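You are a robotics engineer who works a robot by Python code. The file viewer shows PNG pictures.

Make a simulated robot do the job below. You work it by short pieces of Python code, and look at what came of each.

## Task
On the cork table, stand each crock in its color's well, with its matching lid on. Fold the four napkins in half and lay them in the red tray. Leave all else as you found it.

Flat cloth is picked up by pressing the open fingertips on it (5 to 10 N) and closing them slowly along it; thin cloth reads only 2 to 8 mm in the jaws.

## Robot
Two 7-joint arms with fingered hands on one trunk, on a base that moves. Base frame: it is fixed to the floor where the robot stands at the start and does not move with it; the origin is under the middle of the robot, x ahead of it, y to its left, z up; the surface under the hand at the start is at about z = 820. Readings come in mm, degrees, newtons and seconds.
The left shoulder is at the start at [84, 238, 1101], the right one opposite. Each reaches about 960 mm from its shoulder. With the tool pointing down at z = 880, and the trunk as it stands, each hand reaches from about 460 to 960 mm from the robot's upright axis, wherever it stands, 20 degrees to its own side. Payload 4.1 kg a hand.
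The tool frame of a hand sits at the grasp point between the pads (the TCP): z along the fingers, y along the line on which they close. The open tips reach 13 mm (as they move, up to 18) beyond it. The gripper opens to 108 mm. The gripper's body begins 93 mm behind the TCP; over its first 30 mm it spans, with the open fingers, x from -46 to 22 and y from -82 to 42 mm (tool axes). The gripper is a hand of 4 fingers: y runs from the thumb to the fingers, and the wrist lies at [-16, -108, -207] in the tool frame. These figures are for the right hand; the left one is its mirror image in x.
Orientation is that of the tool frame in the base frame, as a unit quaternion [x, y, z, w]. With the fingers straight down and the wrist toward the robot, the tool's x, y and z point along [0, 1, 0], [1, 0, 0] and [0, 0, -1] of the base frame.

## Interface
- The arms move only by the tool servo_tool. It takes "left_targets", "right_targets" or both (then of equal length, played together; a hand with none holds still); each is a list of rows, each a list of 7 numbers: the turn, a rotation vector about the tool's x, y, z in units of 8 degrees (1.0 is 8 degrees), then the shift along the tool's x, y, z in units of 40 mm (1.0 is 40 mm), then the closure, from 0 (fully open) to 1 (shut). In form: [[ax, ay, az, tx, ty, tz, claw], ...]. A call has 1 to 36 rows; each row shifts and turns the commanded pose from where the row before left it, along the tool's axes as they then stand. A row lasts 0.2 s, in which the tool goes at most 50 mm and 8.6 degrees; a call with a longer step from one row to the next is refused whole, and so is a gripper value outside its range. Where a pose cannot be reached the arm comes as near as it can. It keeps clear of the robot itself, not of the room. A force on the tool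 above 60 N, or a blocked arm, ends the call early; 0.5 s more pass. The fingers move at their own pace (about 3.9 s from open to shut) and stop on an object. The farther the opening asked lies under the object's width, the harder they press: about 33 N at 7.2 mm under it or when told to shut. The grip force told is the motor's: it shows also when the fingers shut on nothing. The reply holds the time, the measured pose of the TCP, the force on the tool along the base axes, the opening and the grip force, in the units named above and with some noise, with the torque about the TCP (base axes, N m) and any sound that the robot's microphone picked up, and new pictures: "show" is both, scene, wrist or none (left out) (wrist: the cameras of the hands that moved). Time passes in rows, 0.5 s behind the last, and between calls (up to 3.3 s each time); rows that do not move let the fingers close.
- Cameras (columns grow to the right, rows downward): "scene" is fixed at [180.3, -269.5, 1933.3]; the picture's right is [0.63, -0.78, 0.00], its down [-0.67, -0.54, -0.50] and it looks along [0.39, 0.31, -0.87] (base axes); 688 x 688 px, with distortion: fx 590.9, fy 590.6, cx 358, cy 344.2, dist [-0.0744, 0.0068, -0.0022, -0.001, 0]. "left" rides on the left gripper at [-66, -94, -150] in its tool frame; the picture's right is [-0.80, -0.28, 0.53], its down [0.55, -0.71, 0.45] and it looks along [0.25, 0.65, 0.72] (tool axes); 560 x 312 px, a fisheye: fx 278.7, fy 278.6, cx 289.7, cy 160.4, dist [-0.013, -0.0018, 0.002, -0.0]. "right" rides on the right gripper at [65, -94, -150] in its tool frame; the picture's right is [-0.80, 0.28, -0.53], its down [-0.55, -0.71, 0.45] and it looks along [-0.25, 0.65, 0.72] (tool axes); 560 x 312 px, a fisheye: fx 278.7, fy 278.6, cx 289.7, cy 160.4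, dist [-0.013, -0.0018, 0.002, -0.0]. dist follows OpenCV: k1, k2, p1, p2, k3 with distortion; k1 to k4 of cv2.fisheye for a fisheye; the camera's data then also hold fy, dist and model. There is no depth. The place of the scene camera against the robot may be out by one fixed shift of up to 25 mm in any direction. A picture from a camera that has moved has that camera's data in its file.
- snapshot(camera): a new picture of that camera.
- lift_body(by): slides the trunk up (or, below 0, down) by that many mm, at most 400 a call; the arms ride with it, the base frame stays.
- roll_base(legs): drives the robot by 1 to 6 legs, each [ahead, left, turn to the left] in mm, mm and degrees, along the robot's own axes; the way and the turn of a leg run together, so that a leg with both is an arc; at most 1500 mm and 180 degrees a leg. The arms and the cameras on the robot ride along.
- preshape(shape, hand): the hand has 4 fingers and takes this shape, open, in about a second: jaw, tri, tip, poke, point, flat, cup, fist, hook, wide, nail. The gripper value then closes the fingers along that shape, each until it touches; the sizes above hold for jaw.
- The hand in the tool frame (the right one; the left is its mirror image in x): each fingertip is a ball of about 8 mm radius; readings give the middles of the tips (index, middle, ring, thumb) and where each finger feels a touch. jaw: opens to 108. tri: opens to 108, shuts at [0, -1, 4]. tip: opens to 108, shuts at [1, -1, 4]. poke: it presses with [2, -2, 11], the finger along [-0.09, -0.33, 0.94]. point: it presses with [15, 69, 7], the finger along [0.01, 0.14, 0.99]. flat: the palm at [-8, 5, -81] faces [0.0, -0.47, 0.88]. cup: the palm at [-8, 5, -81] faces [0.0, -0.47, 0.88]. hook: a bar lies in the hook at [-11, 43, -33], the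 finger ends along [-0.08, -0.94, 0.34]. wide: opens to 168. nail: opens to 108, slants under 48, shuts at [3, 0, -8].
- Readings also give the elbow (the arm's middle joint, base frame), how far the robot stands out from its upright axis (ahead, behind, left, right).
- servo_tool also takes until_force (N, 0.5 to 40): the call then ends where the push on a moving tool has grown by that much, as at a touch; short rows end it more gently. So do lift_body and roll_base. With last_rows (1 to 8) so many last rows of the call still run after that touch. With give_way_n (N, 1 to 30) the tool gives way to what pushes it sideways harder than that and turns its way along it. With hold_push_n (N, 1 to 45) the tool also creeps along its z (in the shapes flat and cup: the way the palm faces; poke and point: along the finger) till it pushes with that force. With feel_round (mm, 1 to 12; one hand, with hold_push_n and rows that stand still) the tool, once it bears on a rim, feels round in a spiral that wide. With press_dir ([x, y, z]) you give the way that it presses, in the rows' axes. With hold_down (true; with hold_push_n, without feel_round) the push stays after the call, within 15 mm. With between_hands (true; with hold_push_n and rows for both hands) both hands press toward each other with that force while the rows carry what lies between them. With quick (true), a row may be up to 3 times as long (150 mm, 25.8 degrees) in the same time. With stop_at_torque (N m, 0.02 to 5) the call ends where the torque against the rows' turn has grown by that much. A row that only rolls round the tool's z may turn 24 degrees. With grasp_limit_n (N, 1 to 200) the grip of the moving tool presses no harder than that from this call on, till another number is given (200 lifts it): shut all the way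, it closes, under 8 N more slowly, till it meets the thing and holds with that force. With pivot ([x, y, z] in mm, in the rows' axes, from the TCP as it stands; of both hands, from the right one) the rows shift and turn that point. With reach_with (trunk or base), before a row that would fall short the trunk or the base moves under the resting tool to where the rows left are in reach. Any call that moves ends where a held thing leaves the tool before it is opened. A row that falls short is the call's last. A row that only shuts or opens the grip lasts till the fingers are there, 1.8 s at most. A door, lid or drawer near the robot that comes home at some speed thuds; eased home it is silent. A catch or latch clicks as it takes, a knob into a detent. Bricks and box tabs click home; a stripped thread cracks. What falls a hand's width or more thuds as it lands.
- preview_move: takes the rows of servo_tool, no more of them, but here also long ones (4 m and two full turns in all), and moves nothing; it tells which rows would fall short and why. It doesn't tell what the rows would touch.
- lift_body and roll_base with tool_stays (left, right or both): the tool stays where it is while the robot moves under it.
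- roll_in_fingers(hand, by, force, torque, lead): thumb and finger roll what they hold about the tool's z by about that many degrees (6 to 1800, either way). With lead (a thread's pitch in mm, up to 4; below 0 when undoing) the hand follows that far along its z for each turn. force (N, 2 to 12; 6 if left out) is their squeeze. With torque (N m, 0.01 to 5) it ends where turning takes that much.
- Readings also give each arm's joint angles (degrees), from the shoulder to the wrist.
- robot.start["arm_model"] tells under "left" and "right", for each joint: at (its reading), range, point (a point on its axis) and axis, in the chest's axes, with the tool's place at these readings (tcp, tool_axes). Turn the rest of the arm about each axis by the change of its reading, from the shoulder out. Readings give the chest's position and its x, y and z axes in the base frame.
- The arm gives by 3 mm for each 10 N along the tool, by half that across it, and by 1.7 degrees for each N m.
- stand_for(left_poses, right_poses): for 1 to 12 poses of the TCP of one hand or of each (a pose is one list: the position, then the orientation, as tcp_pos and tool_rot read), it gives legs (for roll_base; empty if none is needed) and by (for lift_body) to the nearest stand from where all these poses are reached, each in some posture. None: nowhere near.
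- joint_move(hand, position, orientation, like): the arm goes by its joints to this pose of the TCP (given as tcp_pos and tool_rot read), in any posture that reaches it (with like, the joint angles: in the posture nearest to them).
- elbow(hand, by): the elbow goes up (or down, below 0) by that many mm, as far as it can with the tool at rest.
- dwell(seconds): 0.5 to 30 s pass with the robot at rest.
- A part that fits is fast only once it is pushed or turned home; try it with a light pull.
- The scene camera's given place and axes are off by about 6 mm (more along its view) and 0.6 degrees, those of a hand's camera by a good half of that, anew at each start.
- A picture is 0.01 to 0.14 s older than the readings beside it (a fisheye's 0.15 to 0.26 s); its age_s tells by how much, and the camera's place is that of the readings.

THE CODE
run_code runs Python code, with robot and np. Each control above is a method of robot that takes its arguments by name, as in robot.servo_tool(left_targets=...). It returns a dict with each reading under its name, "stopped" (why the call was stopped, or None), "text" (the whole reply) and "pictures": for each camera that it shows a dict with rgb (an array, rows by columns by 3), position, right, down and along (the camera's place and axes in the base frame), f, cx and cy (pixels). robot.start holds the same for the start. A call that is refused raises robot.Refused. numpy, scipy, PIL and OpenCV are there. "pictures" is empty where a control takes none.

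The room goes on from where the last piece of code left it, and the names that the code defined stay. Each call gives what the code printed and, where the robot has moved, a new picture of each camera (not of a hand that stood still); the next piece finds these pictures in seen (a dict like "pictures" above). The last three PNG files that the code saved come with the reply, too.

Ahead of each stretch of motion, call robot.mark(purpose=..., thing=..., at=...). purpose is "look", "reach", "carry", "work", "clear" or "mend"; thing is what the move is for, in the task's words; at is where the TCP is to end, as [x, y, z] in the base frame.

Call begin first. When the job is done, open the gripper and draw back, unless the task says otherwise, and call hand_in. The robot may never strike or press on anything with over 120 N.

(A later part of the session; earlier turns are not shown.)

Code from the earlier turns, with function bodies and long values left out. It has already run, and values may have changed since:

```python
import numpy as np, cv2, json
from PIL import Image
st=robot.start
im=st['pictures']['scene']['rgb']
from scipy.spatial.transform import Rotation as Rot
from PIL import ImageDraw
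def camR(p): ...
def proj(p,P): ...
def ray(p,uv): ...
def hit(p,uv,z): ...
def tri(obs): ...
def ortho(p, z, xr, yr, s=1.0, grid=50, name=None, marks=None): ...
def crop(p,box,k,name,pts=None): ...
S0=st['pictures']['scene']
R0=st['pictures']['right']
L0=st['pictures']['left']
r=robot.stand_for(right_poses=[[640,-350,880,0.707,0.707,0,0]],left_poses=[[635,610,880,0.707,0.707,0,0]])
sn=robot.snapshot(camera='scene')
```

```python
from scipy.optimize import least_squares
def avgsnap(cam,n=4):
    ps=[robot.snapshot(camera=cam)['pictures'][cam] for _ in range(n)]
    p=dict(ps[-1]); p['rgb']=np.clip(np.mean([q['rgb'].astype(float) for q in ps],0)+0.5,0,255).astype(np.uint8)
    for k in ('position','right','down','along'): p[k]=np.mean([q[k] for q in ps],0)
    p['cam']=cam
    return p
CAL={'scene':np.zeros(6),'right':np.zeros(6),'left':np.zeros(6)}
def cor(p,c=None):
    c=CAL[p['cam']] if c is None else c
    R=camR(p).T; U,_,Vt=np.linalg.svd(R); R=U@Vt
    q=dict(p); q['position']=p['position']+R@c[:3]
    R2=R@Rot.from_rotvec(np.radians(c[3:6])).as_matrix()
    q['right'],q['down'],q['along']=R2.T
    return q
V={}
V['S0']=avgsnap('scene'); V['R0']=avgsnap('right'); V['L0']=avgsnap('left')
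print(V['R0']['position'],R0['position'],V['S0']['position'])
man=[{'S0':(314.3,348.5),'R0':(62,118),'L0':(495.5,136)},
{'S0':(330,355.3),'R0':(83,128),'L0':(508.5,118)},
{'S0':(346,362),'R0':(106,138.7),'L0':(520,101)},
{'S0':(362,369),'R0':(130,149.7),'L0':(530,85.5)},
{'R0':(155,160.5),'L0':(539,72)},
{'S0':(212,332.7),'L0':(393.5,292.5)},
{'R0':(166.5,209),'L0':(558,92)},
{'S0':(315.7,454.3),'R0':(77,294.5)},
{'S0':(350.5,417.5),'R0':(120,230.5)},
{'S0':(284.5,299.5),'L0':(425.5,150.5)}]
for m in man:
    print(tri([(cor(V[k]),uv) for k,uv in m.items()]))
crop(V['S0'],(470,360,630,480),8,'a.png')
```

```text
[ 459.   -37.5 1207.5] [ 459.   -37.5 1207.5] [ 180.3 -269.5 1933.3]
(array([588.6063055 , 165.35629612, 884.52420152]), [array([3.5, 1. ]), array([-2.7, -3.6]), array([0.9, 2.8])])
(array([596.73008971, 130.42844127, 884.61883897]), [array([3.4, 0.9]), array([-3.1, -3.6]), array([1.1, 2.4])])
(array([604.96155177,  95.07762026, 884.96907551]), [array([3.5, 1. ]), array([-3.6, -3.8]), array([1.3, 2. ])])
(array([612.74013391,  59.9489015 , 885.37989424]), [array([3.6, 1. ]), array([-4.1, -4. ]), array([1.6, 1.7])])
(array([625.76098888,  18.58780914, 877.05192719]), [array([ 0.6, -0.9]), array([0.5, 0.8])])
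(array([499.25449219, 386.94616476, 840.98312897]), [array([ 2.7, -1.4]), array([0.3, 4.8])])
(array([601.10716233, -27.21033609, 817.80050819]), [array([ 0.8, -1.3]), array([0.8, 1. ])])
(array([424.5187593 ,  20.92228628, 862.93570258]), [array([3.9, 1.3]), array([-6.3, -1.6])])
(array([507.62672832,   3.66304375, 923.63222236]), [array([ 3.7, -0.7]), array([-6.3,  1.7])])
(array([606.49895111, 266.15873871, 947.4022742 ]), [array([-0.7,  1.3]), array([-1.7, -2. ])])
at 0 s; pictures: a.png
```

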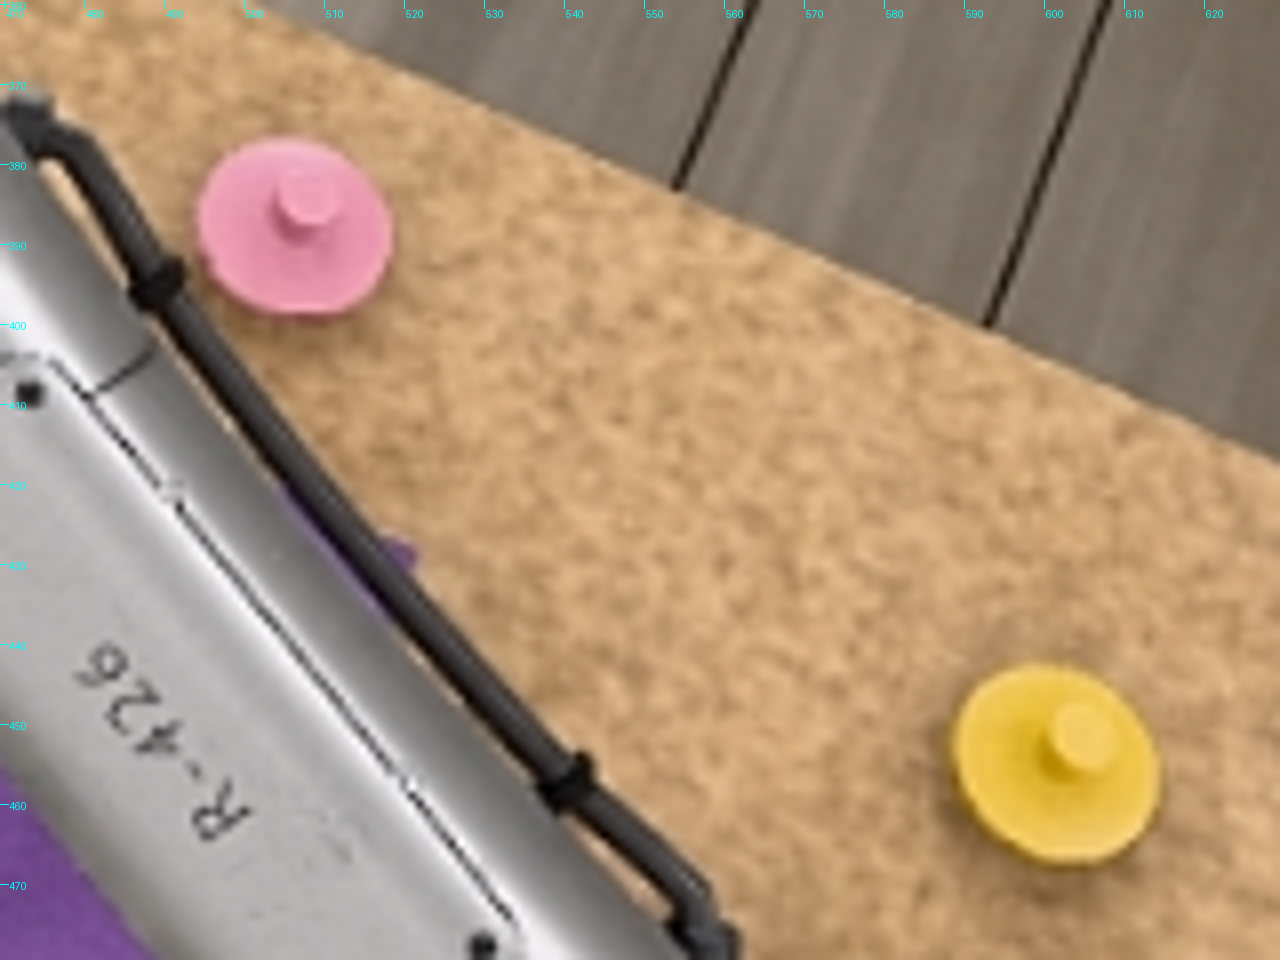

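```python
Z0=820.0
def corkmask(o):
    h=cv2.cvtColor(cv2.GaussianBlur(o,(0,0),1.0),cv2.COLOR_RGB2HSV)
    return (h[...,0]>=10)&(h[...,0]<=22)&(h[...,1]>65)&(h[...,1]<200)&(h[...,2]>55)
def band(o,s1,s2):
    g=np.log(o.astype(np.float32).mean(-1)+5)
    return cv2.GaussianBlur(g,(0,0),s1)-cv2.GaussianBlur(g,(0,0),s2)
_oc={}
def vortho(k,xr,yr):
    p=cor(V[k]); o=ortho(p,Z0,xr,yr,1.0)
    xs=np.arange(xr[1],xr[0],-1.); ys=np.arange(yr[1],yr[0],-1.)
    X,Y=np.meshgrid(xs,ys,indexing='ij'); P=np.stack([X,Y,np.full_like(X,Z0)],-1)
    d=P-p['position']; n=np.linalg.norm(d,axis=-1)
    ok=(d@p['along'])/n>0.35
    res=n/p['f']/np.sqrt(np.abs(d[...,2])/n)
    return o,corkmask(o)&ok&(res<3.0)
def match(a,b,xr=(80,920),yr=(-650,820),h=22,sr=8,step=24,thr=0.62,s1=1.3):
    oa,ma=vortho(a,xr,yr); ob,mb=vortho(b,xr,yr)
    ga,gb=band(oa,s1,6),band(ob,s1,6); out=[]
    m=cv2.erode((ma&mb).astype(np.uint8),np.ones((2*h+7,2*h+7),np.uint8))
    used=np.zeros_like(m)
    for i in range(h+sr,m.shape[0]-h-sr,4):
        for j in np.nonzero(m[i,::4])[0]*4:
            if used[i,j] or j<h+sr or j>=m.shape[1]-h-sr: continue
            used[max(0,i-step+1):i+step,max(0,j-step+1):j+step]=1
            c=cv2.matchTemplate(gb[i-h-sr:i+h+sr+1,j-h-sr:j+h+sr+1],ga[i-h:i+h+1,j-h:j+h+1],cv2.TM_CCOEFF_NORMED)
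            y,x=np.unravel_index(c.argmax(),c.shape)
            if c[y,x]<thr or y in(0,2*sr) or x in(0,2*sr): continue
            dy=0.5*(c[y-1,x]-c[y+1,x])/(c[y-1,x]-2*c[y,x]+c[y+1,x]); dx=0.5*(c[y,x-1]-c[y,x+1])/(c[y,x-1]-2*c[y,x]+c[y,x+1])
            Pa=np.array([xr[1]-i,yr[1]-j,Z0]); Pb=Pa-np.array([y+dy-sr,x+dx-sr,0])
            out.append((proj(cor(V[a]),Pa),proj(cor(V[b]),Pb),Pa,Pb-Pa,c[y,x]))
    return out
M={}
for b in ('R0','L0'):
    M[('S0',b)]=match('S0',b,sr=32,thr=0.55)
    print(b,len(M[('S0',b)]))
    for m in M[('S0',b)]: print(m[2],m[3].round(1),round(float(m[4]),2))
```

```text
R0 20
[ 810. -116.  820.] [  3.  -15.2   0. ] 0.92
[538.  92. 820.] [  1.1 -15.2   0. ] 0.97
[530. 124. 820.] [  1.3 -15.4   0. ] 0.95
[522. 160. 820.] [  1.1 -15.5   0. ] 0.95
[514. 192. 820.] [  1.  -15.6   0. ] 0.95
[514. 100. 820.] [  1.1 -15.3   0. ] 0.97
[506. 136. 820.] [  1.2 -15.5   0. ] 0.97
[498. 168. 820.] [  1.1 -15.6   0. ] 0.97
[494.  76. 820.] [  1.3 -15.3   0. ] 0.95
[490. 112. 820.] [  1.1 -15.4   0. ] 0.97
[482. 144. 820.] [  1.1 -15.5   0. ] 0.97
[482.  52. 820.] [  0.4 -15.2   0. ] 0.69
[478.   0. 820.] [  0.5 -15.7   0. ] 0.68
[470.  88. 820.] [  1.1 -15.3   0. ] 0.96
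[466. 120. 820.] [  1.1 -15.5   0. ] 0.97
[458. 144. 820.] [  1.2 -15.6   0. ] 0.97
[446.  96. 820.] [  1.2 -15.5   0. ] 0.97
[442. 120. 820.] [  1.1 -15.5   0. ] 0.97
[422.  96. 820.] [  1.1 -15.5   0. ] 0.96
[398.  88. 820.] [  2.1 -14.8   0. ] 0.58
L0 20
[534. 120. 820.] [ 6.4 -8.9  0. ] 0.88
[526. 152. 820.] [ 6.4 -9.2  0. ] 0.91
[518. 184. 820.] [ 6.6 -9.5  0. ] 0.89
[510. 220. 820.] [ 6.8 -9.8  0. ] 0.92
[502. 256. 820.] [  7.1 -10.2   0. ] 0.95
[502. 160. 820.] [ 7.1 -9.1  0. ] 0.96
[494. 292. 820.] [  7.3 -10.7   0. ] 0.92
[494. 196. 820.] [ 7.3 -9.4  0. ] 0.94
[486. 328. 820.] [  7.2 -11.2   0. ] 0.93
[486. 232. 820.] [ 7.4 -9.9  0. ] 0.97
[478. 268. 820.] [  7.6 -10.1   0. ] 0.95
[478. 172. 820.] [ 7.4 -9.1  0. ] 0.95
[470. 304. 820.] [  8.1 -10.7   0. ] 0.95
[470. 208. 820.] [ 7.7 -9.6  0. ] 0.96
[462. 244. 820.] [ 7.8 -9.8  0. ] 0.97
[454. 280. 820.] [  8.  -10.3   0. ] 0.96
[454. 184. 820.] [ 8.  -8.2  0. ] 0.74
[446. 220. 820.] [ 8.  -9.6  0. ] 0.97
[438. 256. 820.] [ 8.2 -9.9  0. ] 0.96
[422. 232. 820.] [ 8.3 -9.5  0. ] 0.96
at 0 s; pictures: none, as the robot has not moved
```

```python
VC={}   # per-view small corrections (base frame shift, rotation about the camera)
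def corv(k,c=None,vc=None):
    q=cor(V[k],c); vc=VC.get(k) if vc is None else vc
    if vc is not None:
        q['position']=q['position']+vc[:3]; Rm=Rot.from_rotvec(np.radians(vc[3:6])).as_matrix()
        for a in('right','down','along'): q[a]=Rm@q[a]
    return q
EXTRA=[]  # functions(cal dict, z0)-> residuals
def bundle(verbose=True,zprior=(820,4)):
    global Z0
    keys=[k for k in V if V[k]['cam']!='scene' and (any(k in pr and len(M[pr]) for pr in M) or any(k in m for m in man))]
    pairs=[(a,b,np.array([m[0] for m in ms]),np.array([m[1] for m in ms])) for (a,b),ms in M.items() if len(ms)]
    def un(x):
        cal={'scene':x[0:6],'right':x[6:12],'left':x[12:18]}
        return cal,x[18],{k:x[19+6*i:25+6*i] for i,k in enumerate(keys)}
    def f(x):
        cal,z,vc=un(x); cams={k:corv(k,cal[V[k]['cam']],vc.get(k,np.zeros(6))) for k in V if k in keys or V[k]['cam']=='scene'}
        r=[cal['scene'][:3]/14,cal['scene'][3:]/0.5,cal['right'][:3]/2.2,cal['right'][3:]/0.3,cal['left'][:3]/2.2,cal['left'][3:]/0.3,[(z-zprior[0])/zprior[1]]]
        for k in keys: r+= [vc[k][:3]/0.6,vc[k][3:]/0.08]
        for a,b,ua,ub in pairs:
            d=(hit(cams[a],ua,z)-hit(cams[b],ub,z))[:,:2].ravel()/0.3
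            r.append(d/np.sqrt(1+(d/2)**2)**0.9)
        for m in man:
            A=np.zeros((3,3));b=np.zeros(3)
            for k,uv in m.items():
                rr=ray(cams[k],uv)[0]; Mx=np.eye(3)-np.outer(rr,rr); A+=Mx; b+=Mx@cams[k]['position']
            X=np.linalg.solve(A,b)
            for k,uv in m.items(): r.append((proj(cams[k],X)-uv)/0.7)
        for e in EXTRA: r.append(e(cal,z))
        return np.concatenate(r)
    x0=np.r_[CAL['scene'],CAL['right'],CAL['left'],Z0,np.concatenate([VC.get(k,np.zeros(6)) for k in keys])]
    s=least_squares(f,x0,x_scale='jac',max_nfev=30)
    cal,Z0,vc=un(s.x); CAL.update({k:v.copy() for k,v in cal.items()}); VC.update({k:v.copy() for k,v in vc.items()})
    sd=np.sqrt(np.diag(np.linalg.inv(s.jac.T@s.jac)))
    if verbose:
        for i,k in enumerate(('scene','right','left')): print(k,CAL[k].round(2),'sd',sd[6*i:6*i+6].round(2))
        print('Z0',round(Z0,2),sd[18].round(2),'rms',np.sqrt(np.mean(s.fun**2)).round(2))
        for k in keys: print(' ',k,VC[k].round(2))
np.set_printoptions(suppress=True,linewidth=170)
CAL['scene'][:3]=camR(S0)@np.array([3,-13,0.])
for pr in M: M[pr]=[m for m in M[pr] if m[4]>0.8]
bundle()
for m in man: print(tri([(corv(k),uv) for k,uv in m.items()]))
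```

```text
scene [ 9.65  7.61 -1.58  0.08  0.07  0.1 ] sd [4.64 4.82 6.41 0.21 0.22 0.18]
right [-2.29 -0.68  2.51 -0.07 -0.16  0.31] sd [1.91 1.85 1.67 0.21 0.16 0.2 ]
left [-0.5  -1.29 -3.88 -0.42  0.1   0.2 ] sd [1.97 1.83 1.73 0.22 0.23 0.2 ]
Z0 817.18 2.9 rms 0.65
  R0 [ 0.11  0.12 -0.2   0.02  0.   -0.01]
  L0 [-0.11 -0.09  0.27  0.01  0.03  0.  ]
(array([589.46856627, 161.08725257, 881.95537986]), [array([ 0.1, -0.3]), array([0.2, 0.1]), array([0.3, 0.4])])
(array([597.59524621, 126.07497441, 881.85302716]), [array([ 0. , -0.4]), array([0.2, 0.2]), array([0.3, 0.4])])
(array([605.89243708,  90.66249587, 881.86954564]), [array([ 0.1, -0.3]), array([ 0.1, -0. ]), array([0.3, 0.4])])
(array([613.80470185,  55.45693273, 881.81587696]), [array([ 0.2, -0.3]), array([ 0. , -0.1]), array([0.4, 0.5])])
(array([621.9591584 ,  20.20365305, 881.18398506]), [array([-0. ,  0.1]), array([-0., -0.])])
(array([502.83159998, 389.47436252, 818.6625156 ]), [array([ 0.3, -0.1]), array([0. , 0.5])])
(array([597.06782578, -24.15556924, 823.42712598]), [array([ 0.1, -0.2]), array([0.1, 0.1])])
(array([427.427893  ,  19.88208037, 847.30712558]), [array([0.3, 0.1]), array([-0.4, -0.1])])
(array([523.50466782,  10.56897947, 865.80173886]), [array([ 0.7, -0.1]), array([-1.1,  0.3])])
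(array([614.4282999 , 261.94064543, 930.4390585 ]), [array([-1. ,  1.8]), array([-2.3, -2.8])])
at 0 s; pictures: none, as the robot has not moved
```

```python
from scipy.ndimage import map_coordinates, gaussian_filter1d
def circ(c,ang=None):
    ang=np.linspace(0,2*np.pi,48,endpoint=False) if ang is None else ang
    return np.stack([c[0]+c[3]*np.cos(ang),c[1]+c[3]*np.sin(ang),np.full(len(ang),c[2])],-1)
def edges(p,c,w=3.0,ang=None,minc=4.0,outer=False):
    # edge pixels near the picture of the level circle c=(x,y,z,r); w: search in mm
    ang=np.linspace(0,2*np.pi,90,endpoint=False) if ang is None else np.radians(ang)
    rs=np.arange(-w-1,w+1.01,0.1); out=[]
    im=p['rgb'].astype(np.float32)
    for a in ang:
        P=np.stack([c[0]+(c[3]+rs)*np.cos(a),c[1]+(c[3]+rs)*np.sin(a),np.full(len(rs),c[2])],-1)
        uv=proj(p,P)
        if uv.min()<1 or uv[:,0].max()>im.shape[1]-2 or uv[:,1].max()>im.shape[0]-2: continue
        pxmm=np.linalg.norm(uv[-1]-uv[0])/(rs[-1]-rs[0])
        v=np.stack([map_coordinates(im[...,ch],[uv[:,1],uv[:,0]],order=1) for ch in range(3)],-1)
        g=np.linalg.norm(gaussian_filter1d(v,max(1,0.5/pxmm/0.1),axis=0,order=1,mode='nearest'),axis=1)/0.1/pxmm
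        g2=g[10:-10]; i=g2.argmax()
        if i in(0,len(g2)-1) or g2[i]<minc: continue
        out.append(uv[i+10])
    return np.array(out).reshape(-1,2)
def fitc(views,c0,free=(0,1,3),w=(3,2,1.5),minc=4.0):
    c=np.array(c0,float); free=list(free)
    views=[(v if isinstance(v,tuple) else (v,None)) for v in views]
    for ww in w:
        E=[(corv(k),edges(corv(k),c,ww,ang,minc)) for k,ang in views]; E=[e for e in E if len(e[1])]
        def f(x):
            d=c.copy(); d[free]=x
            return np.concatenate([np.linalg.norm(hit(p,e,d[2])[:,:2]-d[:2],axis=1)-d[3] for p,e in E])
        s=least_squares(f,c[free],loss='cauchy',f_scale=0.4); c[free]=s.x
    return c.round(2),len(s.fun),round(float(np.median(np.abs(s.fun))),2)
S=corv('S0')
def height(p,top,bot,z0=None):
    B=hit(p,bot,Z0 if z0 is None else z0); s=least_squares(lambda z:proj(p,[B[0],B[1],z[0]])-np.array(top),[880]); return B,s.x
print(height(S,(283,503.7),(286.3,511.5)),height(S,(149.5,387.3),(156.3,396.8)))
OB={}
for n,uv,z,r in [('c_yellow',(283,503.7),885,23),('c_blue',(149.5,387.3),885,23),('l_blue',(192.5,349.5),828,25),('l_brown',(234.5,462.5),828,25),('l_green',(316.5,458),828,25),('l_pink',(506.3,387.7),828,25),('l_yellow',(601.5,454.7),828,25),
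   ('w_pink',(107.5,466.5),845,24.5),('w_brown',(138.7,485.5),845,24.5),('w_yellow',(171,504.7),845,24.5),('w_green',(204.7,525),845,24.5),('w_blue',(239.7,545.5),845,24.5)]:
    P=hit(S,uv,z); OB[n]=fitc(['S0'],[P[0],P[1],z,r])[0]; print(n,fitc(['S0'],[P[0],P[1],z,r]))
print(fitc(['S0','R0'],OB['l_green'],free=(0,1,2,3)))
print(fitc(['S0','R0'],OB['l_pink'],free=(0,1,2,3)))
P=hit(corv('R0'),(120,230.5),880); print(fitc(['R0'],[P[0],P[1],880,22]))
print('card',[tri([(S,uv)]+[(dict(S,position=S['position']),uv)]) if 0 else hit(S,uv,z).round() for uv,z in [((226,201.5),1050),((226,201.5),1080),((429.5,279),1050),((429.5,279),1080)]])
crop(corv('R0'),(50,190,170,312),9,'a.png')
crop(corv('R0'),(270,140,400,312),7,'b.png')
```

```text
(array([313.36970826,  -2.01819197, 817.17936924]), array([873.37298638])) (array([319.04232433, 369.34092568, 817.17936924]), array([862.93865187]))
c_yellow (array([311.76,  -4.56, 885.  ,  20.89]), 90, 0.2)
c_blue (array([316.13, 356.77, 885.  ,  21.14]), 90, 0.2)
l_blue (array([443.83, 387.09, 828.  ,  24.9 ]), 90, 0.3)
l_brown (array([319.66, 138.65, 828.  ,  24.67]), 89, 0.3)
l_green (array([426.99,  19.94, 828.  ,  24.81]), 90, 0.18)
l_pink (array([ 788.4 , -189.09,  828.  ,   25.31]), 90, 0.26)
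l_yellow (array([ 781.36, -416.59,  828.  ,   25.39]), 90, 0.19)
w_pink (array([155.34, 315.93, 845.  ,  25.17]), 90, 0.19)
w_brown (array([169.31, 240.65, 845.  ,  25.12]), 90, 0.2)
w_yellow (array([183.27, 165.25, 845.  ,  25.19]), 90, 0.19)
w_green (array([197.25,  89.94, 845.  ,  25.17]), 90, 0.15)
w_blue (array([211.17,  14.62, 845.  ,  25.14]), 90, 0.2)
(array([427.14,  20.04, 827.53,  24.9 ]), 158, 0.19)
(array([ 788.64, -188.99,  827.69,   25.4 ]), 179, 0.3)
(array([520.86,   6.89, 880.  ,  21.05]), 90, 0.11)
card [array([ 669.,  452., 1050.]), array([ 653.,  427., 1080.]), array([ 768.,   21., 1050.]), array([ 748.,   11., 1080.])]
at 0 s; pictures: a.png, b.png
```

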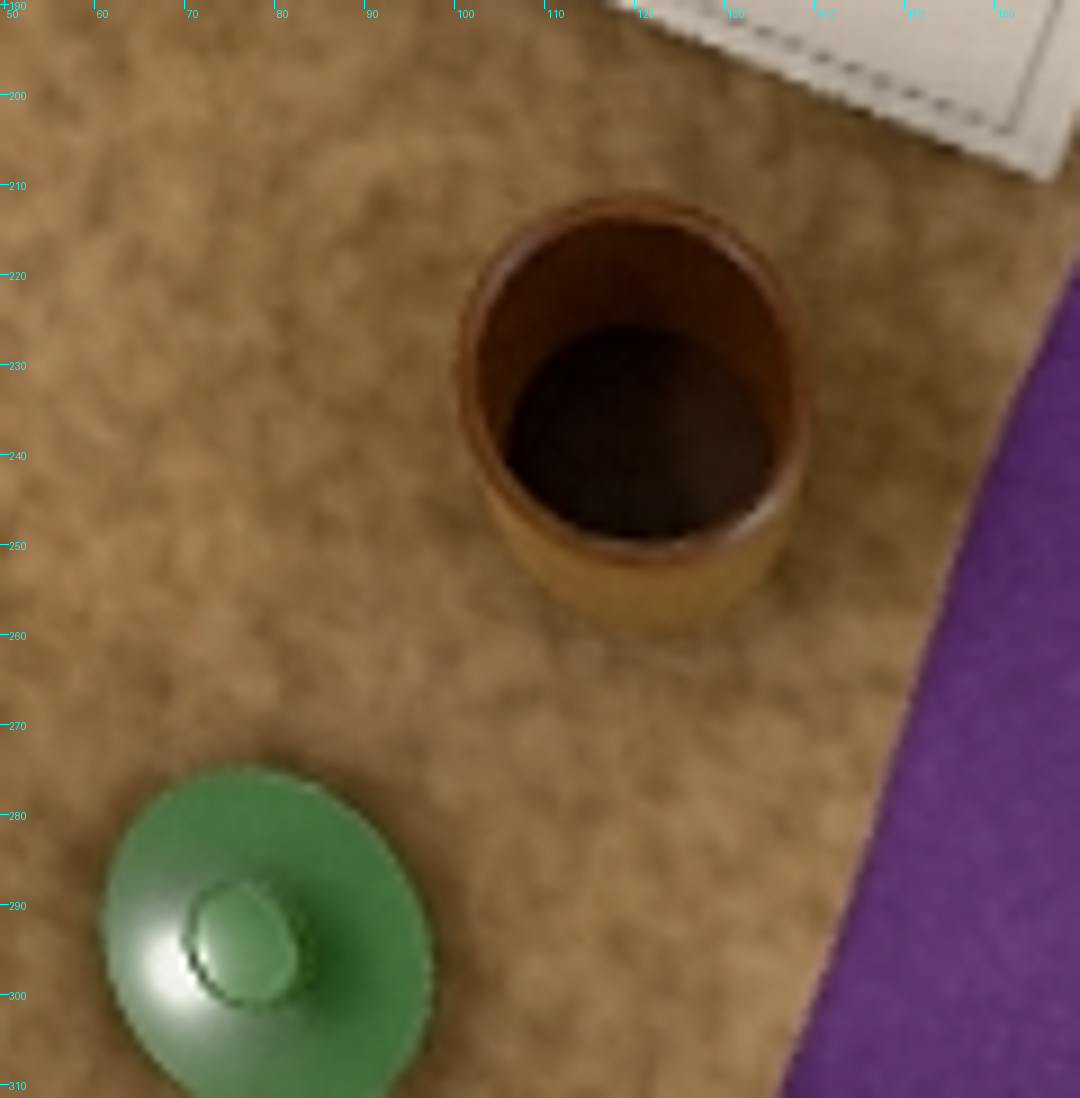

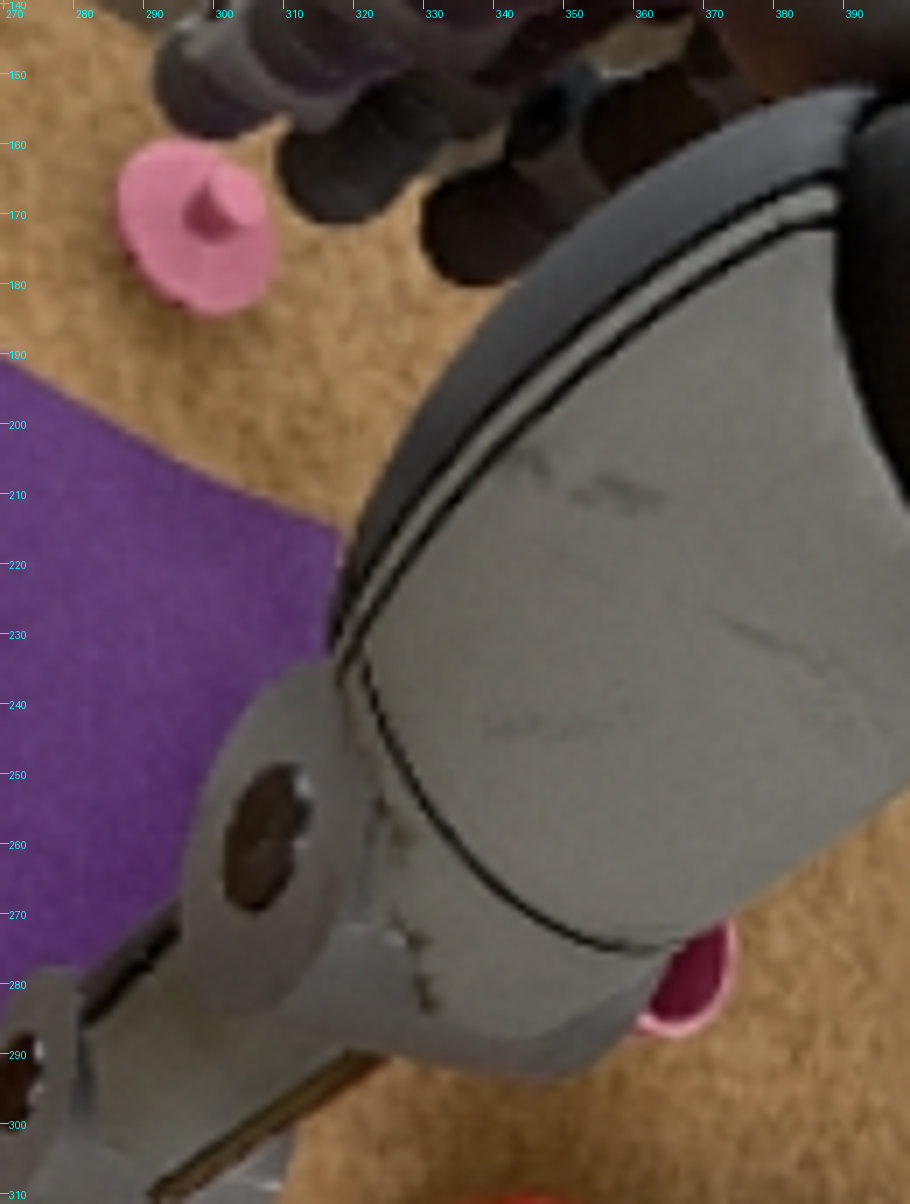

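```python
print(fitc([('S0',np.arange(100,260,3.)),'R0'],[521,7,880,21],free=(0,1,2,3)))
print(fitc([('S0',np.arange(60,200,3.)),'R0'],[521,7,880,21],free=(0,1,2,3)))
AM=st['arm_model']
def fk(h,q):
    m=AM[h]; R=np.eye(3); t=np.zeros(3); pts=[];axs=[]
    for i in range(7):
        p=np.array(m['point'][i]); a=np.array(m['axis'][i]); a=a/np.linalg.norm(a)
        pts.append(R@p+t); axs.append(R@a)
        th=np.radians(q[i]-m['at'][i]); K=np.array([[0,-a[2],a[1]],[a[2],0,-a[0]],[-a[1],a[0],0]])
        Ri=np.eye(3)+np.sin(th)*K+(1-np.cos(th))*K@K
        t=R@(p-Ri@p)+t; R=R@Ri
    return R@np.array(m['tcp'])+t, R@np.array(m['tool_axes']).T, np.array(pts), np.array(axs)
def Rz(d): return Rot.from_euler('z',d,degrees=True).as_matrix()
RD=np.array([[0,1,0],[1,0,0],[0,0,-1.]])
def Ry(psi,tilt=0,roll=0):
    # fingers down, tool y at heading psi; tilt>0 leans the fingers ahead (wrist lower)
    return Rz(psi)@RD@Rot.from_euler('xy',[-tilt,roll],degrees=True).as_matrix()
def ik(h,P,R,q0,it=60,cent=0.3):
    rg=np.array(AM[h]['range']); q=np.array(q0,float); mid=rg.mean(1); hw=(rg[:,1]-rg[:,0])/2
    for k in range(it):
        p,Rc,pts,axs=fk(h,q)
        e=np.r_[P-p,200*Rot.from_matrix(R@Rc.T).as_rotvec()]
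        J=np.r_[np.cross(axs,p-pts).T,200*axs.T]
        Jp=J.T@np.linalg.inv(J@J.T+25*np.eye(6)); n=np.linalg.norm(e)
        dq=Jp@(e*min(1,60/max(n,1e-6)))
        if k<it-10: dq+=(np.eye(7)-np.linalg.pinv(J)@J)@(-cent*((q-mid)/hw)**7)
        q=np.clip(q+np.degrees(dq),rg[:,0],rg[:,1])
    return q,n,np.min(np.minimum(q-rg[:,0],rg[:,1]-q)),pts
def toch(P,R,base,cz=1095.5):
    Rb=Rz(base[2]); return Rb.T@(np.array(P,float)-[base[0],base[1],cz]),Rb.T@R
print(Ry(0,20)[:,2])
for cz in (1095,1200,1300):
  for h,sg in (('left',1),('right',-1)):
    if h=='right' and cz!=1200: continue
    print(h,cz)
    for x in (400,450,500,600,700,800,850):
        row=[]
        for y in (-200,-100,0,100,200,400):
            best=[]
            for psi in (0,-35):
                q,n,mg,_=ik(h,np.array([x,sg*y,880-cz]),Ry(sg*psi),AM[h]['at'],it=40); best.append('%3d'%mg if n<2 else '  -')
            row.append('/'.join(best))
        print(x,'  '.join(row))
```

```text
(array([521.02,   7.13, 878.84,  21.17]), 144, 0.21)
(array([521.09,   7.17, 878.51,  21.19]), 137, 0.2)
[ 0.34202014  0.         -0.93969262]
left 1095
400  22/ 17    6/  3    -/  -    -/  -    -/  -    -/  0
450  27/ 23   12/  9    -/  -    -/  -    -/  -    -/  7
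500  29/ 30   18/ 16    6/  7    -/  1    -/  0    5/ 14
600  31/ 39   29/ 33   23/ 24   16/ 19   14/ 18   21/ 30
700  29/ 33   33/ 45   32/ 44   33/ 40   34/ 39   41/ 45
800   -/ 17   33/ 36   39/ 48   39/ 49   40/ 48   46/ 44
850   -/  -   21/  -   39/ 41   44/ 50   45/ 50   49/ 27
left 1200
400  20/ 24   12/ 10    0/  0    -/  -    -/  -    -/  5
450  23/ 29   18/ 16    6/  6    -/  0    -/  -    4/ 11
500  25/ 35   22/ 23   13/ 13    6/  8    4/  6   11/ 18
600  29/ 34   27/ 39   27/ 30   23/ 24   20/ 23   27/ 34
700  23/ 29   36/ 41   35/ 50   36/ 45   39/ 44   46/ 52
800   -/  -   28/ 32   41/ 43   45/ 53   47/ 55   54/ 52
850   -/  -    -/  -   33/ 35   45/ 46   53/ 50   51/  -
right 1200
400  20/ 31   31/ 23   16/ 11    4/  4    -/  5    9/  -
450  24/ 34   36/ 29   22/ 19   11/ 13    6/ 13   17/  -
500  26/ 36   39/ 32   29/ 27   19/ 22   15/ 22   25/  -
600  27/ 36   41/ 44   36/ 43   32/ 35   31/ 18   38/  -
700  23/ 20   39/ 24   42/ 20   39/  9   41/  -   23/  -
800   -/  -   24/  -   44/  -   44/  -   35/  -    1/  -
850   -/  -    -/  -   19/  -   27/  -   20/  -    -/  -
left 1300
400  15/ 30   10/ 22    8/ 12    8/  6    4/  4    9/ 13
450  19/ 31   15/ 27   14/ 17   13/ 11    9/ 10   15/ 19
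500  24/ 31   20/ 33   20/ 24   19/ 18   15/ 16   21/ 26
600  23/ 29   31/ 41   31/ 39   34/ 34   31/ 32   36/ 42
700  16/ 23   32/ 36   42/ 47   43/ 54   47/ 52   55/ 60
800   -/  -   18/ 23   34/ 37   45/ 47   53/ 54   59/ 39
850   -/  -    -/  -   20/  -   37/ 29   46/ 31   33/  -
at 0 s; pictures: none, as the robot has not moved
```

```python
from scipy.interpolate import PchipInterpolator, CubicSpline
from scipy.spatial.transform import Slerp
ST=dict(st); CL={'left':0.0,'right':0.0}
def upd(r):
    for k,v in r.items():
        if k!='pictures': ST[k]=v
    return r
def pose(h): return np.array(ST[h+'_tcp_pos'],float), Rot.from_quat(ST[h+'_tool_rot']).as_matrix()
def yaw(h):
    R=pose(h)[1]; return np.degrees(np.arctan2(R[1,1],R[0,1]))
def claw(w): return float(np.clip(1-w/108.,0,1))
def dense(P0,R0_,wps,blend=40):
    # wps: list of (P,R or None); corners are rounded
    Ps=[np.array(P0,float)]+[np.array(w[0],float) for w in wps]
    Rs=[R0_]+[w[1] for w in wps]
    pts=[Ps[0]]; knots=[0]
    for i in range(1,len(Ps)):
        a,b=Ps[i-1],Ps[i]
        if i<len(Ps)-1:
            c=Ps[i+1]; d=min(blend,np.linalg.norm(b-a)*0.5,np.linalg.norm(c-b)*0.5)
            s=b+(a-b)/max(np.linalg.norm(a-b),1e-9)*d; e=b+(c-b)/max(np.linalg.norm(c-b),1e-9)*d
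            l=pts[-1]; pts+= [l+(s-l)*t for t in np.linspace(0,1,21)[1:]]
            knots.append(len(pts)+9)
            pts+= [(1-t)**2*s+2*t*(1-t)*b+t*t*e for t in np.linspace(0,1,21)[1:]]
        else:
            l=pts[-1]; pts+= [l+(b-l)*t for t in np.linspace(0,1,21)[1:]]; knots.append(len(pts)-1)
    pts=np.array(pts); s=np.r_[0,np.cumsum(np.linalg.norm(np.diff(pts,axis=0),axis=1)+1e-4)]
    if Rs[-1] is None: Rs[-1]=[x for x in Rs if x is not None][-1]
    ks=[(s[k],R) for k,R in zip(knots,Rs) if R is not None]
    rots=Slerp([k[0] for k in ks],Rot.from_matrix([k[1] for k in ks]))(s)
    return pts,rots
def timed(pts,rots,v,w):
    dp=np.linalg.norm(np.diff(pts,axis=0),axis=1)/v; dr=np.degrees((rots[:-1].inv()*rots[1:]).magnitude())/w
    return np.r_[0,np.cumsum(np.maximum(dp,dr)+1e-6)]
def ease(n,na=2.5,nd=3.5):
    t=(np.arange(n)+0.5); sp=np.minimum(1,np.minimum(t/na,(n-t)/nd)); return np.r_[0,np.cumsum(sp)]
def mkrows(h,pts,rots,T,n,cl,na=2.5,nd=3.5):
    e=ease(n,na,nd); tt=np.clip(e/e[-1]*T[-1],0,T[-1])
    P=np.stack([np.interp(tt,T,pts[:,k]) for k in range(3)],-1); R=Slerp(T,rots)(tt); rows=[]
    for i in range(n):
        c=cl(i,n) if callable(cl) else cl
        rows.append(list(np.degrees((R[i].inv()*R[i+1]).as_rotvec())/8)+list(R[i].inv().apply(P[i+1]-P[i])/40)+[c])
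    return [[float(x) for x in r] for r in rows]
def plan(left=None,right=None,cl=None,cr=None,v=42,w=7.5,blend=40,hold=0,nmin=1,na=2.5,nd=3.5):
    D={}
    for h,wp in (('left',left),('right',right)):
        if wp is not None:
            pts,rots=dense(*pose(h),wp,blend); D[h]=(pts,rots,timed(pts,rots,v,w))
    L=max(d[2][-1] for d in D.values()); n=nmin
    while ease(n,na,nd)[-1]<L: n+=1
    out={}
    for h,d in D.items():
        c={'left':cl,'right':cr}[h]; c=CL[h] if c is None else c
        rows=mkrows(h,*d,n,c,na,nd); rows+=[[0,0,0,0,0,0,rows[-1][6]]]*hold
        out[h+'_targets']=rows
    return out
def rep(r,hs=('left','right')):
    print('t',r.get('time_s'),'stopped:',r.get('stopped'))
    for h in hs:
        P,R=pose(h); print(' ',h,P,'yaw %.1f'%yaw(h),'z',R[:,2].round(3),'F',ST[h+'_ft_force'],'T',ST[h+'_ft_torque'],'w',ST[h+'_width'],'g',ST[h+'_grasp_force'],'\n     q',ST[h+'_joint angles'],'elb',ST[h+'_elbow'],'tips',ST[h+'_fingertips'])
    for k in r:
        if k not in st and k not in('pictures',): print('  ',k,':',r[k])
def run(pl,quiet=False,**kw):
    r=upd(robot.servo_tool(**pl,**kw))
    for k,rows in pl.items(): CL[k.split('_')[0]]=rows[-1][6]
    if not quiet: rep(r,[k.split('_')[0] for k in pl])
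    return r
def prev(pl):
    t=robot.preview_move(**pl)['text']; print(len(list(pl.values())[0]),'rows;',t); return t.startswith('every row')
def go(left=None,right=None,cl=None,cr=None,kw={},**k):
    pl=plan(left,right,cl,cr,**k); t=robot.preview_move(**pl)['text']
    if not t.startswith('every row'): print(t); raise RuntimeError('not in reach')
    return run(pl,**kw)
P=hit(S,(192.5,246.8),Z0); print('green foot',P, proj(S,[P[0],P[1],879]))
print(fitc([('S0',np.arange(-130,20,4.))],[P[0],P[1],879,21.2],free=(0,1),w=(5,3,2)))
P2=hit(corv('R0'),(365.5,276),879); print('pink',P2)
print(fitc([('R0',np.arange(-190,-50,4.))],[P2[0],P2[1],879,21.2],free=(0,1),w=(5,3,2)))
pl=plan(left=[([528,450,1066],None),([622,585,990],Ry(25))],right=[([630,-342,990],Ry(-20))],cl=claw(80),cr=claw(80),blend=70)
prev(pl)
```

```text
green foot [643.00569087 603.84766281 817.17936924] [186.205771   229.84524373]
(array([641.41, 602.31, 879.  ,  21.2 ]), 37, 0.17)
pink [ 635.66627218 -348.25159791  879.        ]
(array([ 639.78, -345.9 ,  879.  ,   21.2 ]), 34, 0.12)
10 rows; every row is in reach
left fingertips at the last pose, as now bent (base frame): [[680.0, 602.0, 988.0], [673.0, 619.0, 988.0], [665.0, 636.0, 992.0], [563.0, 565.0, 989.0]]
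right fingertips at the last pose, as now bent (base frame): [[690.0, -355.0, 987.0], [684.0, -373.0, 987.0], [678.0, -390.0, 991.0], [570.0, -329.0, 989.0]]
at 0 s; pictures: scene
```

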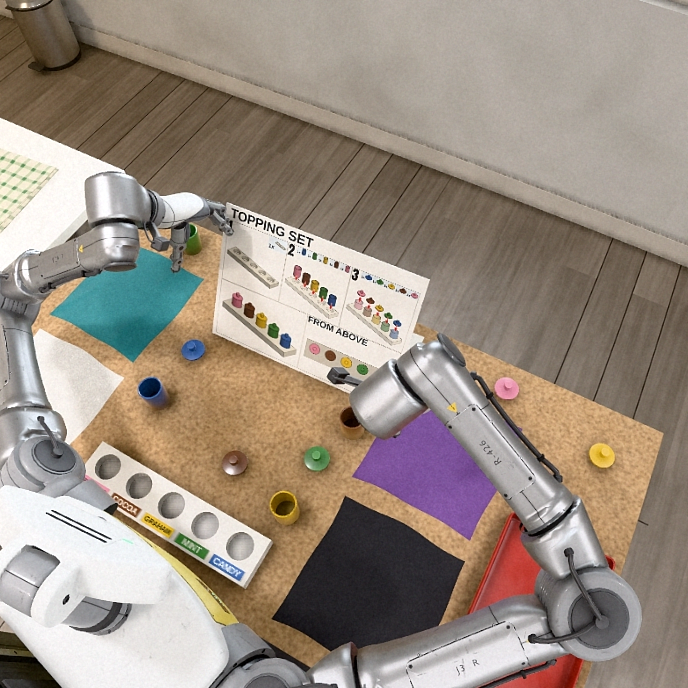

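```python
robot.mark(purpose='reach',thing='green crock (left hand) and pink crock (right hand)',at=[641,602,868])
r=upd(robot.preshape(shape='tri',hand='left')); r=upd(robot.preshape(shape='tri',hand='right')); rep(r)
r=go(left=[([528,450,1066],None),([628,596,975],Ry(25))],right=[([630,-342,975],Ry(-20))],cl=claw(80),cr=claw(80),blend=70)
print(r['text'])
```

```text
t 1.8 stopped: None
  left [ 553.4  385.3 1063.8] yaw -0.0 z [-0.001 -0.001 -1.   ] F [-0.1, -0.1, 0.0] T [0.02, -0.01, 0.07] w 105.3 g 0.1 
     q [40.0, 74.8, -4.3, 128.8, 73.7, -99.6, 49.4] elb [241.0, 586.0, 1064.0] tips [[-9.9, 61.6, 3.5], [9.8, 62.0, 3.9], [27.9, -7.5, -59.0], [6.8, -61.2, 1.9]]
  right [ 552.3 -103.2 1058.6] yaw 0.2 z [-0.001 -0.004 -1.   ] F [-0.6, -0.1, -0.1] T [0.06, -0.09, -0.03] w 105.5 g 0.0 
     q [88.8, 56.4, -51.7, 112.8, -107.6, 98.1, -109.1] elb [404.0, -442.0, 1195.0] tips [[10.3, 61.0, 3.3], [-9.4, 62.5, 4.3], [-27.8, -7.8, -58.0], [-7.4, -60.8, 2.0]]
t 5.0 stopped: None
  left [626.8 595.6 976.3] yaw 25.1 z [ 0.002 -0.001 -1.   ] F [-2.5, 1.2, 0.4] T [-0.16, -0.39, -0.07] w 81.3 g 0.1 
     q [29.4, 74.8, -7.4, 100.7, 55.5, -85.9, 43.2] elb [210.0, 594.0, 1035.0] tips [[-9.5, 46.8, 4.5], [10.0, 47.4, 4.3], [27.6, -8.3, -60.2], [5.4, -47.9, 2.9]]
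  right [ 629.3 -342.1  975.5] yaw -20.0 z [-0.001  0.002 -1.   ] F [-1.6, -0.1, 1.1] T [0.21, -0.18, 0.1] w 78.3 g 0.0 
     q [69.9, 78.7, -52.4, 104.0, -113.7, 82.0, -118.4] elb [289.0, -561.0, 1156.0] tips [[10.0, 47.2, 5.0], [-10.1, 46.8, 3.6], [-26.4, -7.4, -60.1], [-4.5, -47.6, 1.5]]
   left joints allow a turn about the tool's z of : [110.0, -140.0]
   right joints allow a turn about the tool's z of : [320.0, -40.0]
time_s: 5.0
left_tcp_pos: [626.8, 595.6, 976.3]
left_tool_rot: [0.537, 0.844, 0.0, 0.001]
left_ft_force: [-2.5, 1.2, 0.4]
left_ft_torque: [-0.16, -0.39, -0.07]
left_width: 81.3
left_grasp_force: 0.1
left_shape: tri
left_fingertips: [[-9.5, 46.8, 4.5], [10.0, 47.4, 4.3], [27.6, -8.3, -60.2], [5.4, -47.9, 2.9]]
left_joint angles: [29.4, 74.8, -7.4, 100.7, 55.5, -85.9, 43.2]
left_elbow: [210.0, 594.0, 1035.0]
right_tcp_pos: [629.3, -342.1, 975.5]
right_tool_rot: [0.819, 0.574, 0.0, -0.001]
right_ft_force: [-1.6, -0.1, 1.1]
right_ft_torque: [0.21, -0.18, 0.1]
right_width: 78.3
right_grasp_force: 0.0
right_shape: tri
right_fingertips: [[10.0, 47.2, 5.0], [-10.1, 46.8, 3.6], [-26.4, -7.4, -60.1], [-4.5, -47.6, 1.5]]
right_joint angles: [69.9, 78.7, -52.4, 104.0, -113.7, 82.0, -118.4]
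right_elbow: [289.0, -561.0, 1156.0]
left joints allow a turn about the tool's z of: [110.0, -140.0]
right joints allow a turn about the tool's z of: [320.0, -40.0]
trunk travel left (down, up): [-602.0, 338.0]
robot x, y, heading: [2.8, 2.1, -0.1]
stands out: [700.0, 290.0, 670.0, 630.0]
chest position: [3.9, 0.6, 1096.0]
chest axes: [[1.0, 0.0, -0.0035], [0.0, 1.0, -0.0006], [0.0035, 0.0006, 1.0]]
at 5 s; pictures: scene, right, left
```

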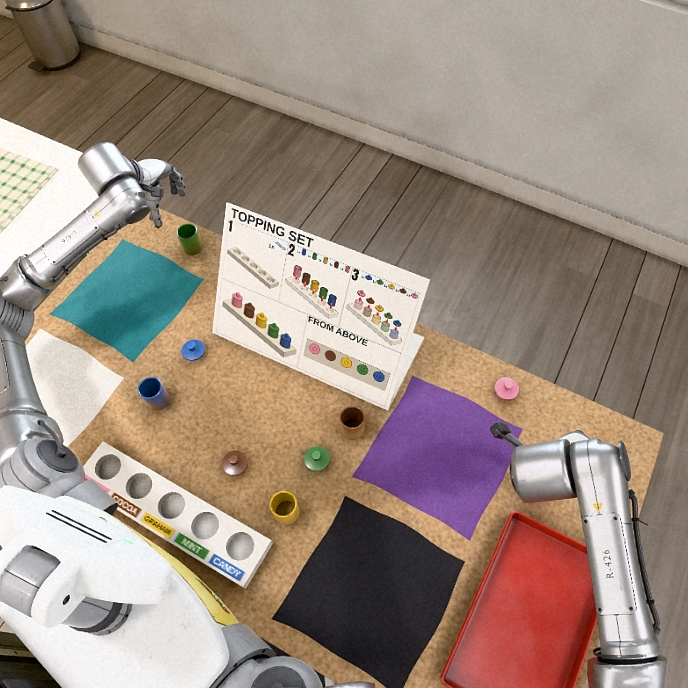

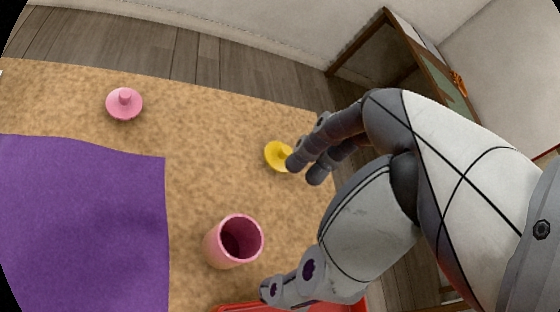

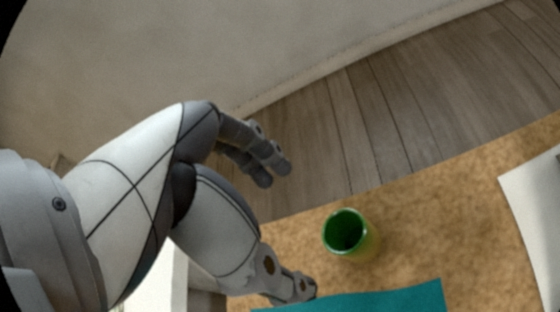

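```python
V['S1']=avgsnap('scene'); V['R1']=avgsnap('right'); V['L1']=avgsnap('left')
print(V['R1']['position'],seen['right']['position'],V['L1']['position'],seen['left']['position'],V['S1']['position'])
TP={'R1':(pose('right'),np.array(ST['right_fingertips'])),'L1':(pose('left'),np.array(ST['left_fingertips']))}
cor0=cor
def vortho(k,xr,yr):
    p=corv(k); o=ortho(p,Z0,xr,yr,1.0)
    xs=np.arange(xr[1],xr[0],-1.); ys=np.arange(yr[1],yr[0],-1.)
    X,Y=np.meshgrid(xs,ys,indexing='ij'); P=np.stack([X,Y,np.full_like(X,Z0)],-1)
    d=P-p['position']; n=np.linalg.norm(d,axis=-1)
    ok=(d@p['along'])/n>0.45
    res=n/p['f']/np.sqrt(np.abs(d[...,2])/n)
    return o,corkmask(o)&ok&(res<3.2)
def match(a,b,xr=(80,920),yr=(-650,820),h=16,sr=8,step=26,thr=0.85,s1=1.3):
    oa,ma=vortho(a,xr,yr); ob,mb=vortho(b,xr,yr)
    ga,gb=band(oa,s1,5),band(ob,s1,5); out=[]
    m=cv2.erode((ma&mb).astype(np.uint8),np.ones((2*h+15,2*h+15),np.uint8))
    used=np.zeros_like(m); ca,cb=corv(a),corv(b)
    for i in range(h+sr,m.shape[0]-h-sr,4):
        for j in np.nonzero(m[i,::4])[0]*4:
            if used[i,j] or j<h+sr or j>=m.shape[1]-h-sr: continue
            used[max(0,i-step+1):i+step,max(0,j-step+1):j+step]=1
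            c=cv2.matchTemplate(gb[i-h-sr:i+h+sr+1,j-h-sr:j+h+sr+1],ga[i-h:i+h+1,j-h:j+h+1],cv2.TM_CCOEFF_NORMED)
            y,x=np.unravel_index(c.argmax(),c.shape)
            if c[y,x]<thr or y in(0,2*sr) or x in(0,2*sr): continue
            dy=0.5*(c[y-1,x]-c[y+1,x])/(c[y-1,x]-2*c[y,x]+c[y+1,x]); dx=0.5*(c[y,x-1]-c[y,x+1])/(c[y,x-1]-2*c[y,x]+c[y,x+1])
            Pa=np.array([xr[1]-i,yr[1]-j,Z0]); Pb=Pa-np.array([y+dy-sr,x+dx-sr,0])
            out.append((proj(ca,Pa),proj(cb,Pb),Pa,Pb-Pa,c[y,x]))
    return out
def addm(a,b,**k):
    ms=match(a,b,**k); M[(a,b)]=ms
    if ms: d=np.array([m[3][:2] for m in ms]); print(a,b,len(ms),'mean',d.mean(0).round(2),'sd',d.std(0).round(2))
    else: print(a,b,'none')
for a,b in (('S1','R0'),('S1','L0'),('S0','R1'),('S1','L1')): addm(a,b)
M.pop(('S0','R0')); M.pop(('S0','L0'))
bundle()
def tipview(k,box,name,kk=8):
    (P,R),tips=TP[k]; p=cor(V[k]); pts=[]
    for t in tips[[0,1,3]]:
        C=P+R@t; d=C-p['position']; d/=np.linalg.norm(d); a=np.cross(d,[0,0,1]); a/=np.linalg.norm(a); b=np.cross(d,a)
        pts+=[proj(p,C+8*(np.cos(x)*a+np.sin(x)*b)) for x in np.linspace(0,6.28,30)]
    crop(p,box,kk,name,pts)
tipview('R1',(190,130,350,312),'a.png',6); tipview('L1',(230,130,390,312),'b.png',6)
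ortho(corv('S1'),Z0,(50,950),(-700,900),0.95,100,'o.png')
```

```text
[ 564.1 -249.  1125.2] [ 564.1 -249.  1125.2] [ 569.6  496.5 1127.3] [ 569.6  496.5 1127.3] [ 180.3 -269.5 1933.3]
S1 R0 32 mean [0.03 0.05] sd [0.12 0.08]
S1 L0 21 mean [0.13 0.04] sd [0.09 0.07]
S0 R1 28 mean [0.42 1.3 ] sd [0.38 0.59]
S1 L1 1 mean [-1.54 -3.84] sd [0. 0.]
scene [5.02 7.92 7.41 0.13 0.27 0.12] sd [3.3  2.98 2.58 0.13 0.14 0.12]
right [-3.23 -1.07  2.5  -0.06 -0.11  0.39] sd [1.58 1.54 1.53 0.13 0.1  0.12]
left [ 0.88 -2.39 -3.05 -0.33  0.23  0.12] sd [1.64 1.63 1.6  0.19 0.21 0.16]
Z0 821.65 1.77 rms 0.52
  R0 [ 0.07  0.12  0.27 -0.   -0.02 -0.01]
  L0 [-0.18 -0.39  0.16 -0.02  0.05 -0.01]
  R1 [ 0.06  0.05 -0.49  0.03  0.02 -0.01]
  L1 [ 0.05  0.23  0.05  0.02 -0.01  0.  ]
at 5 s; pictures: a.png, b.png, o.png
```

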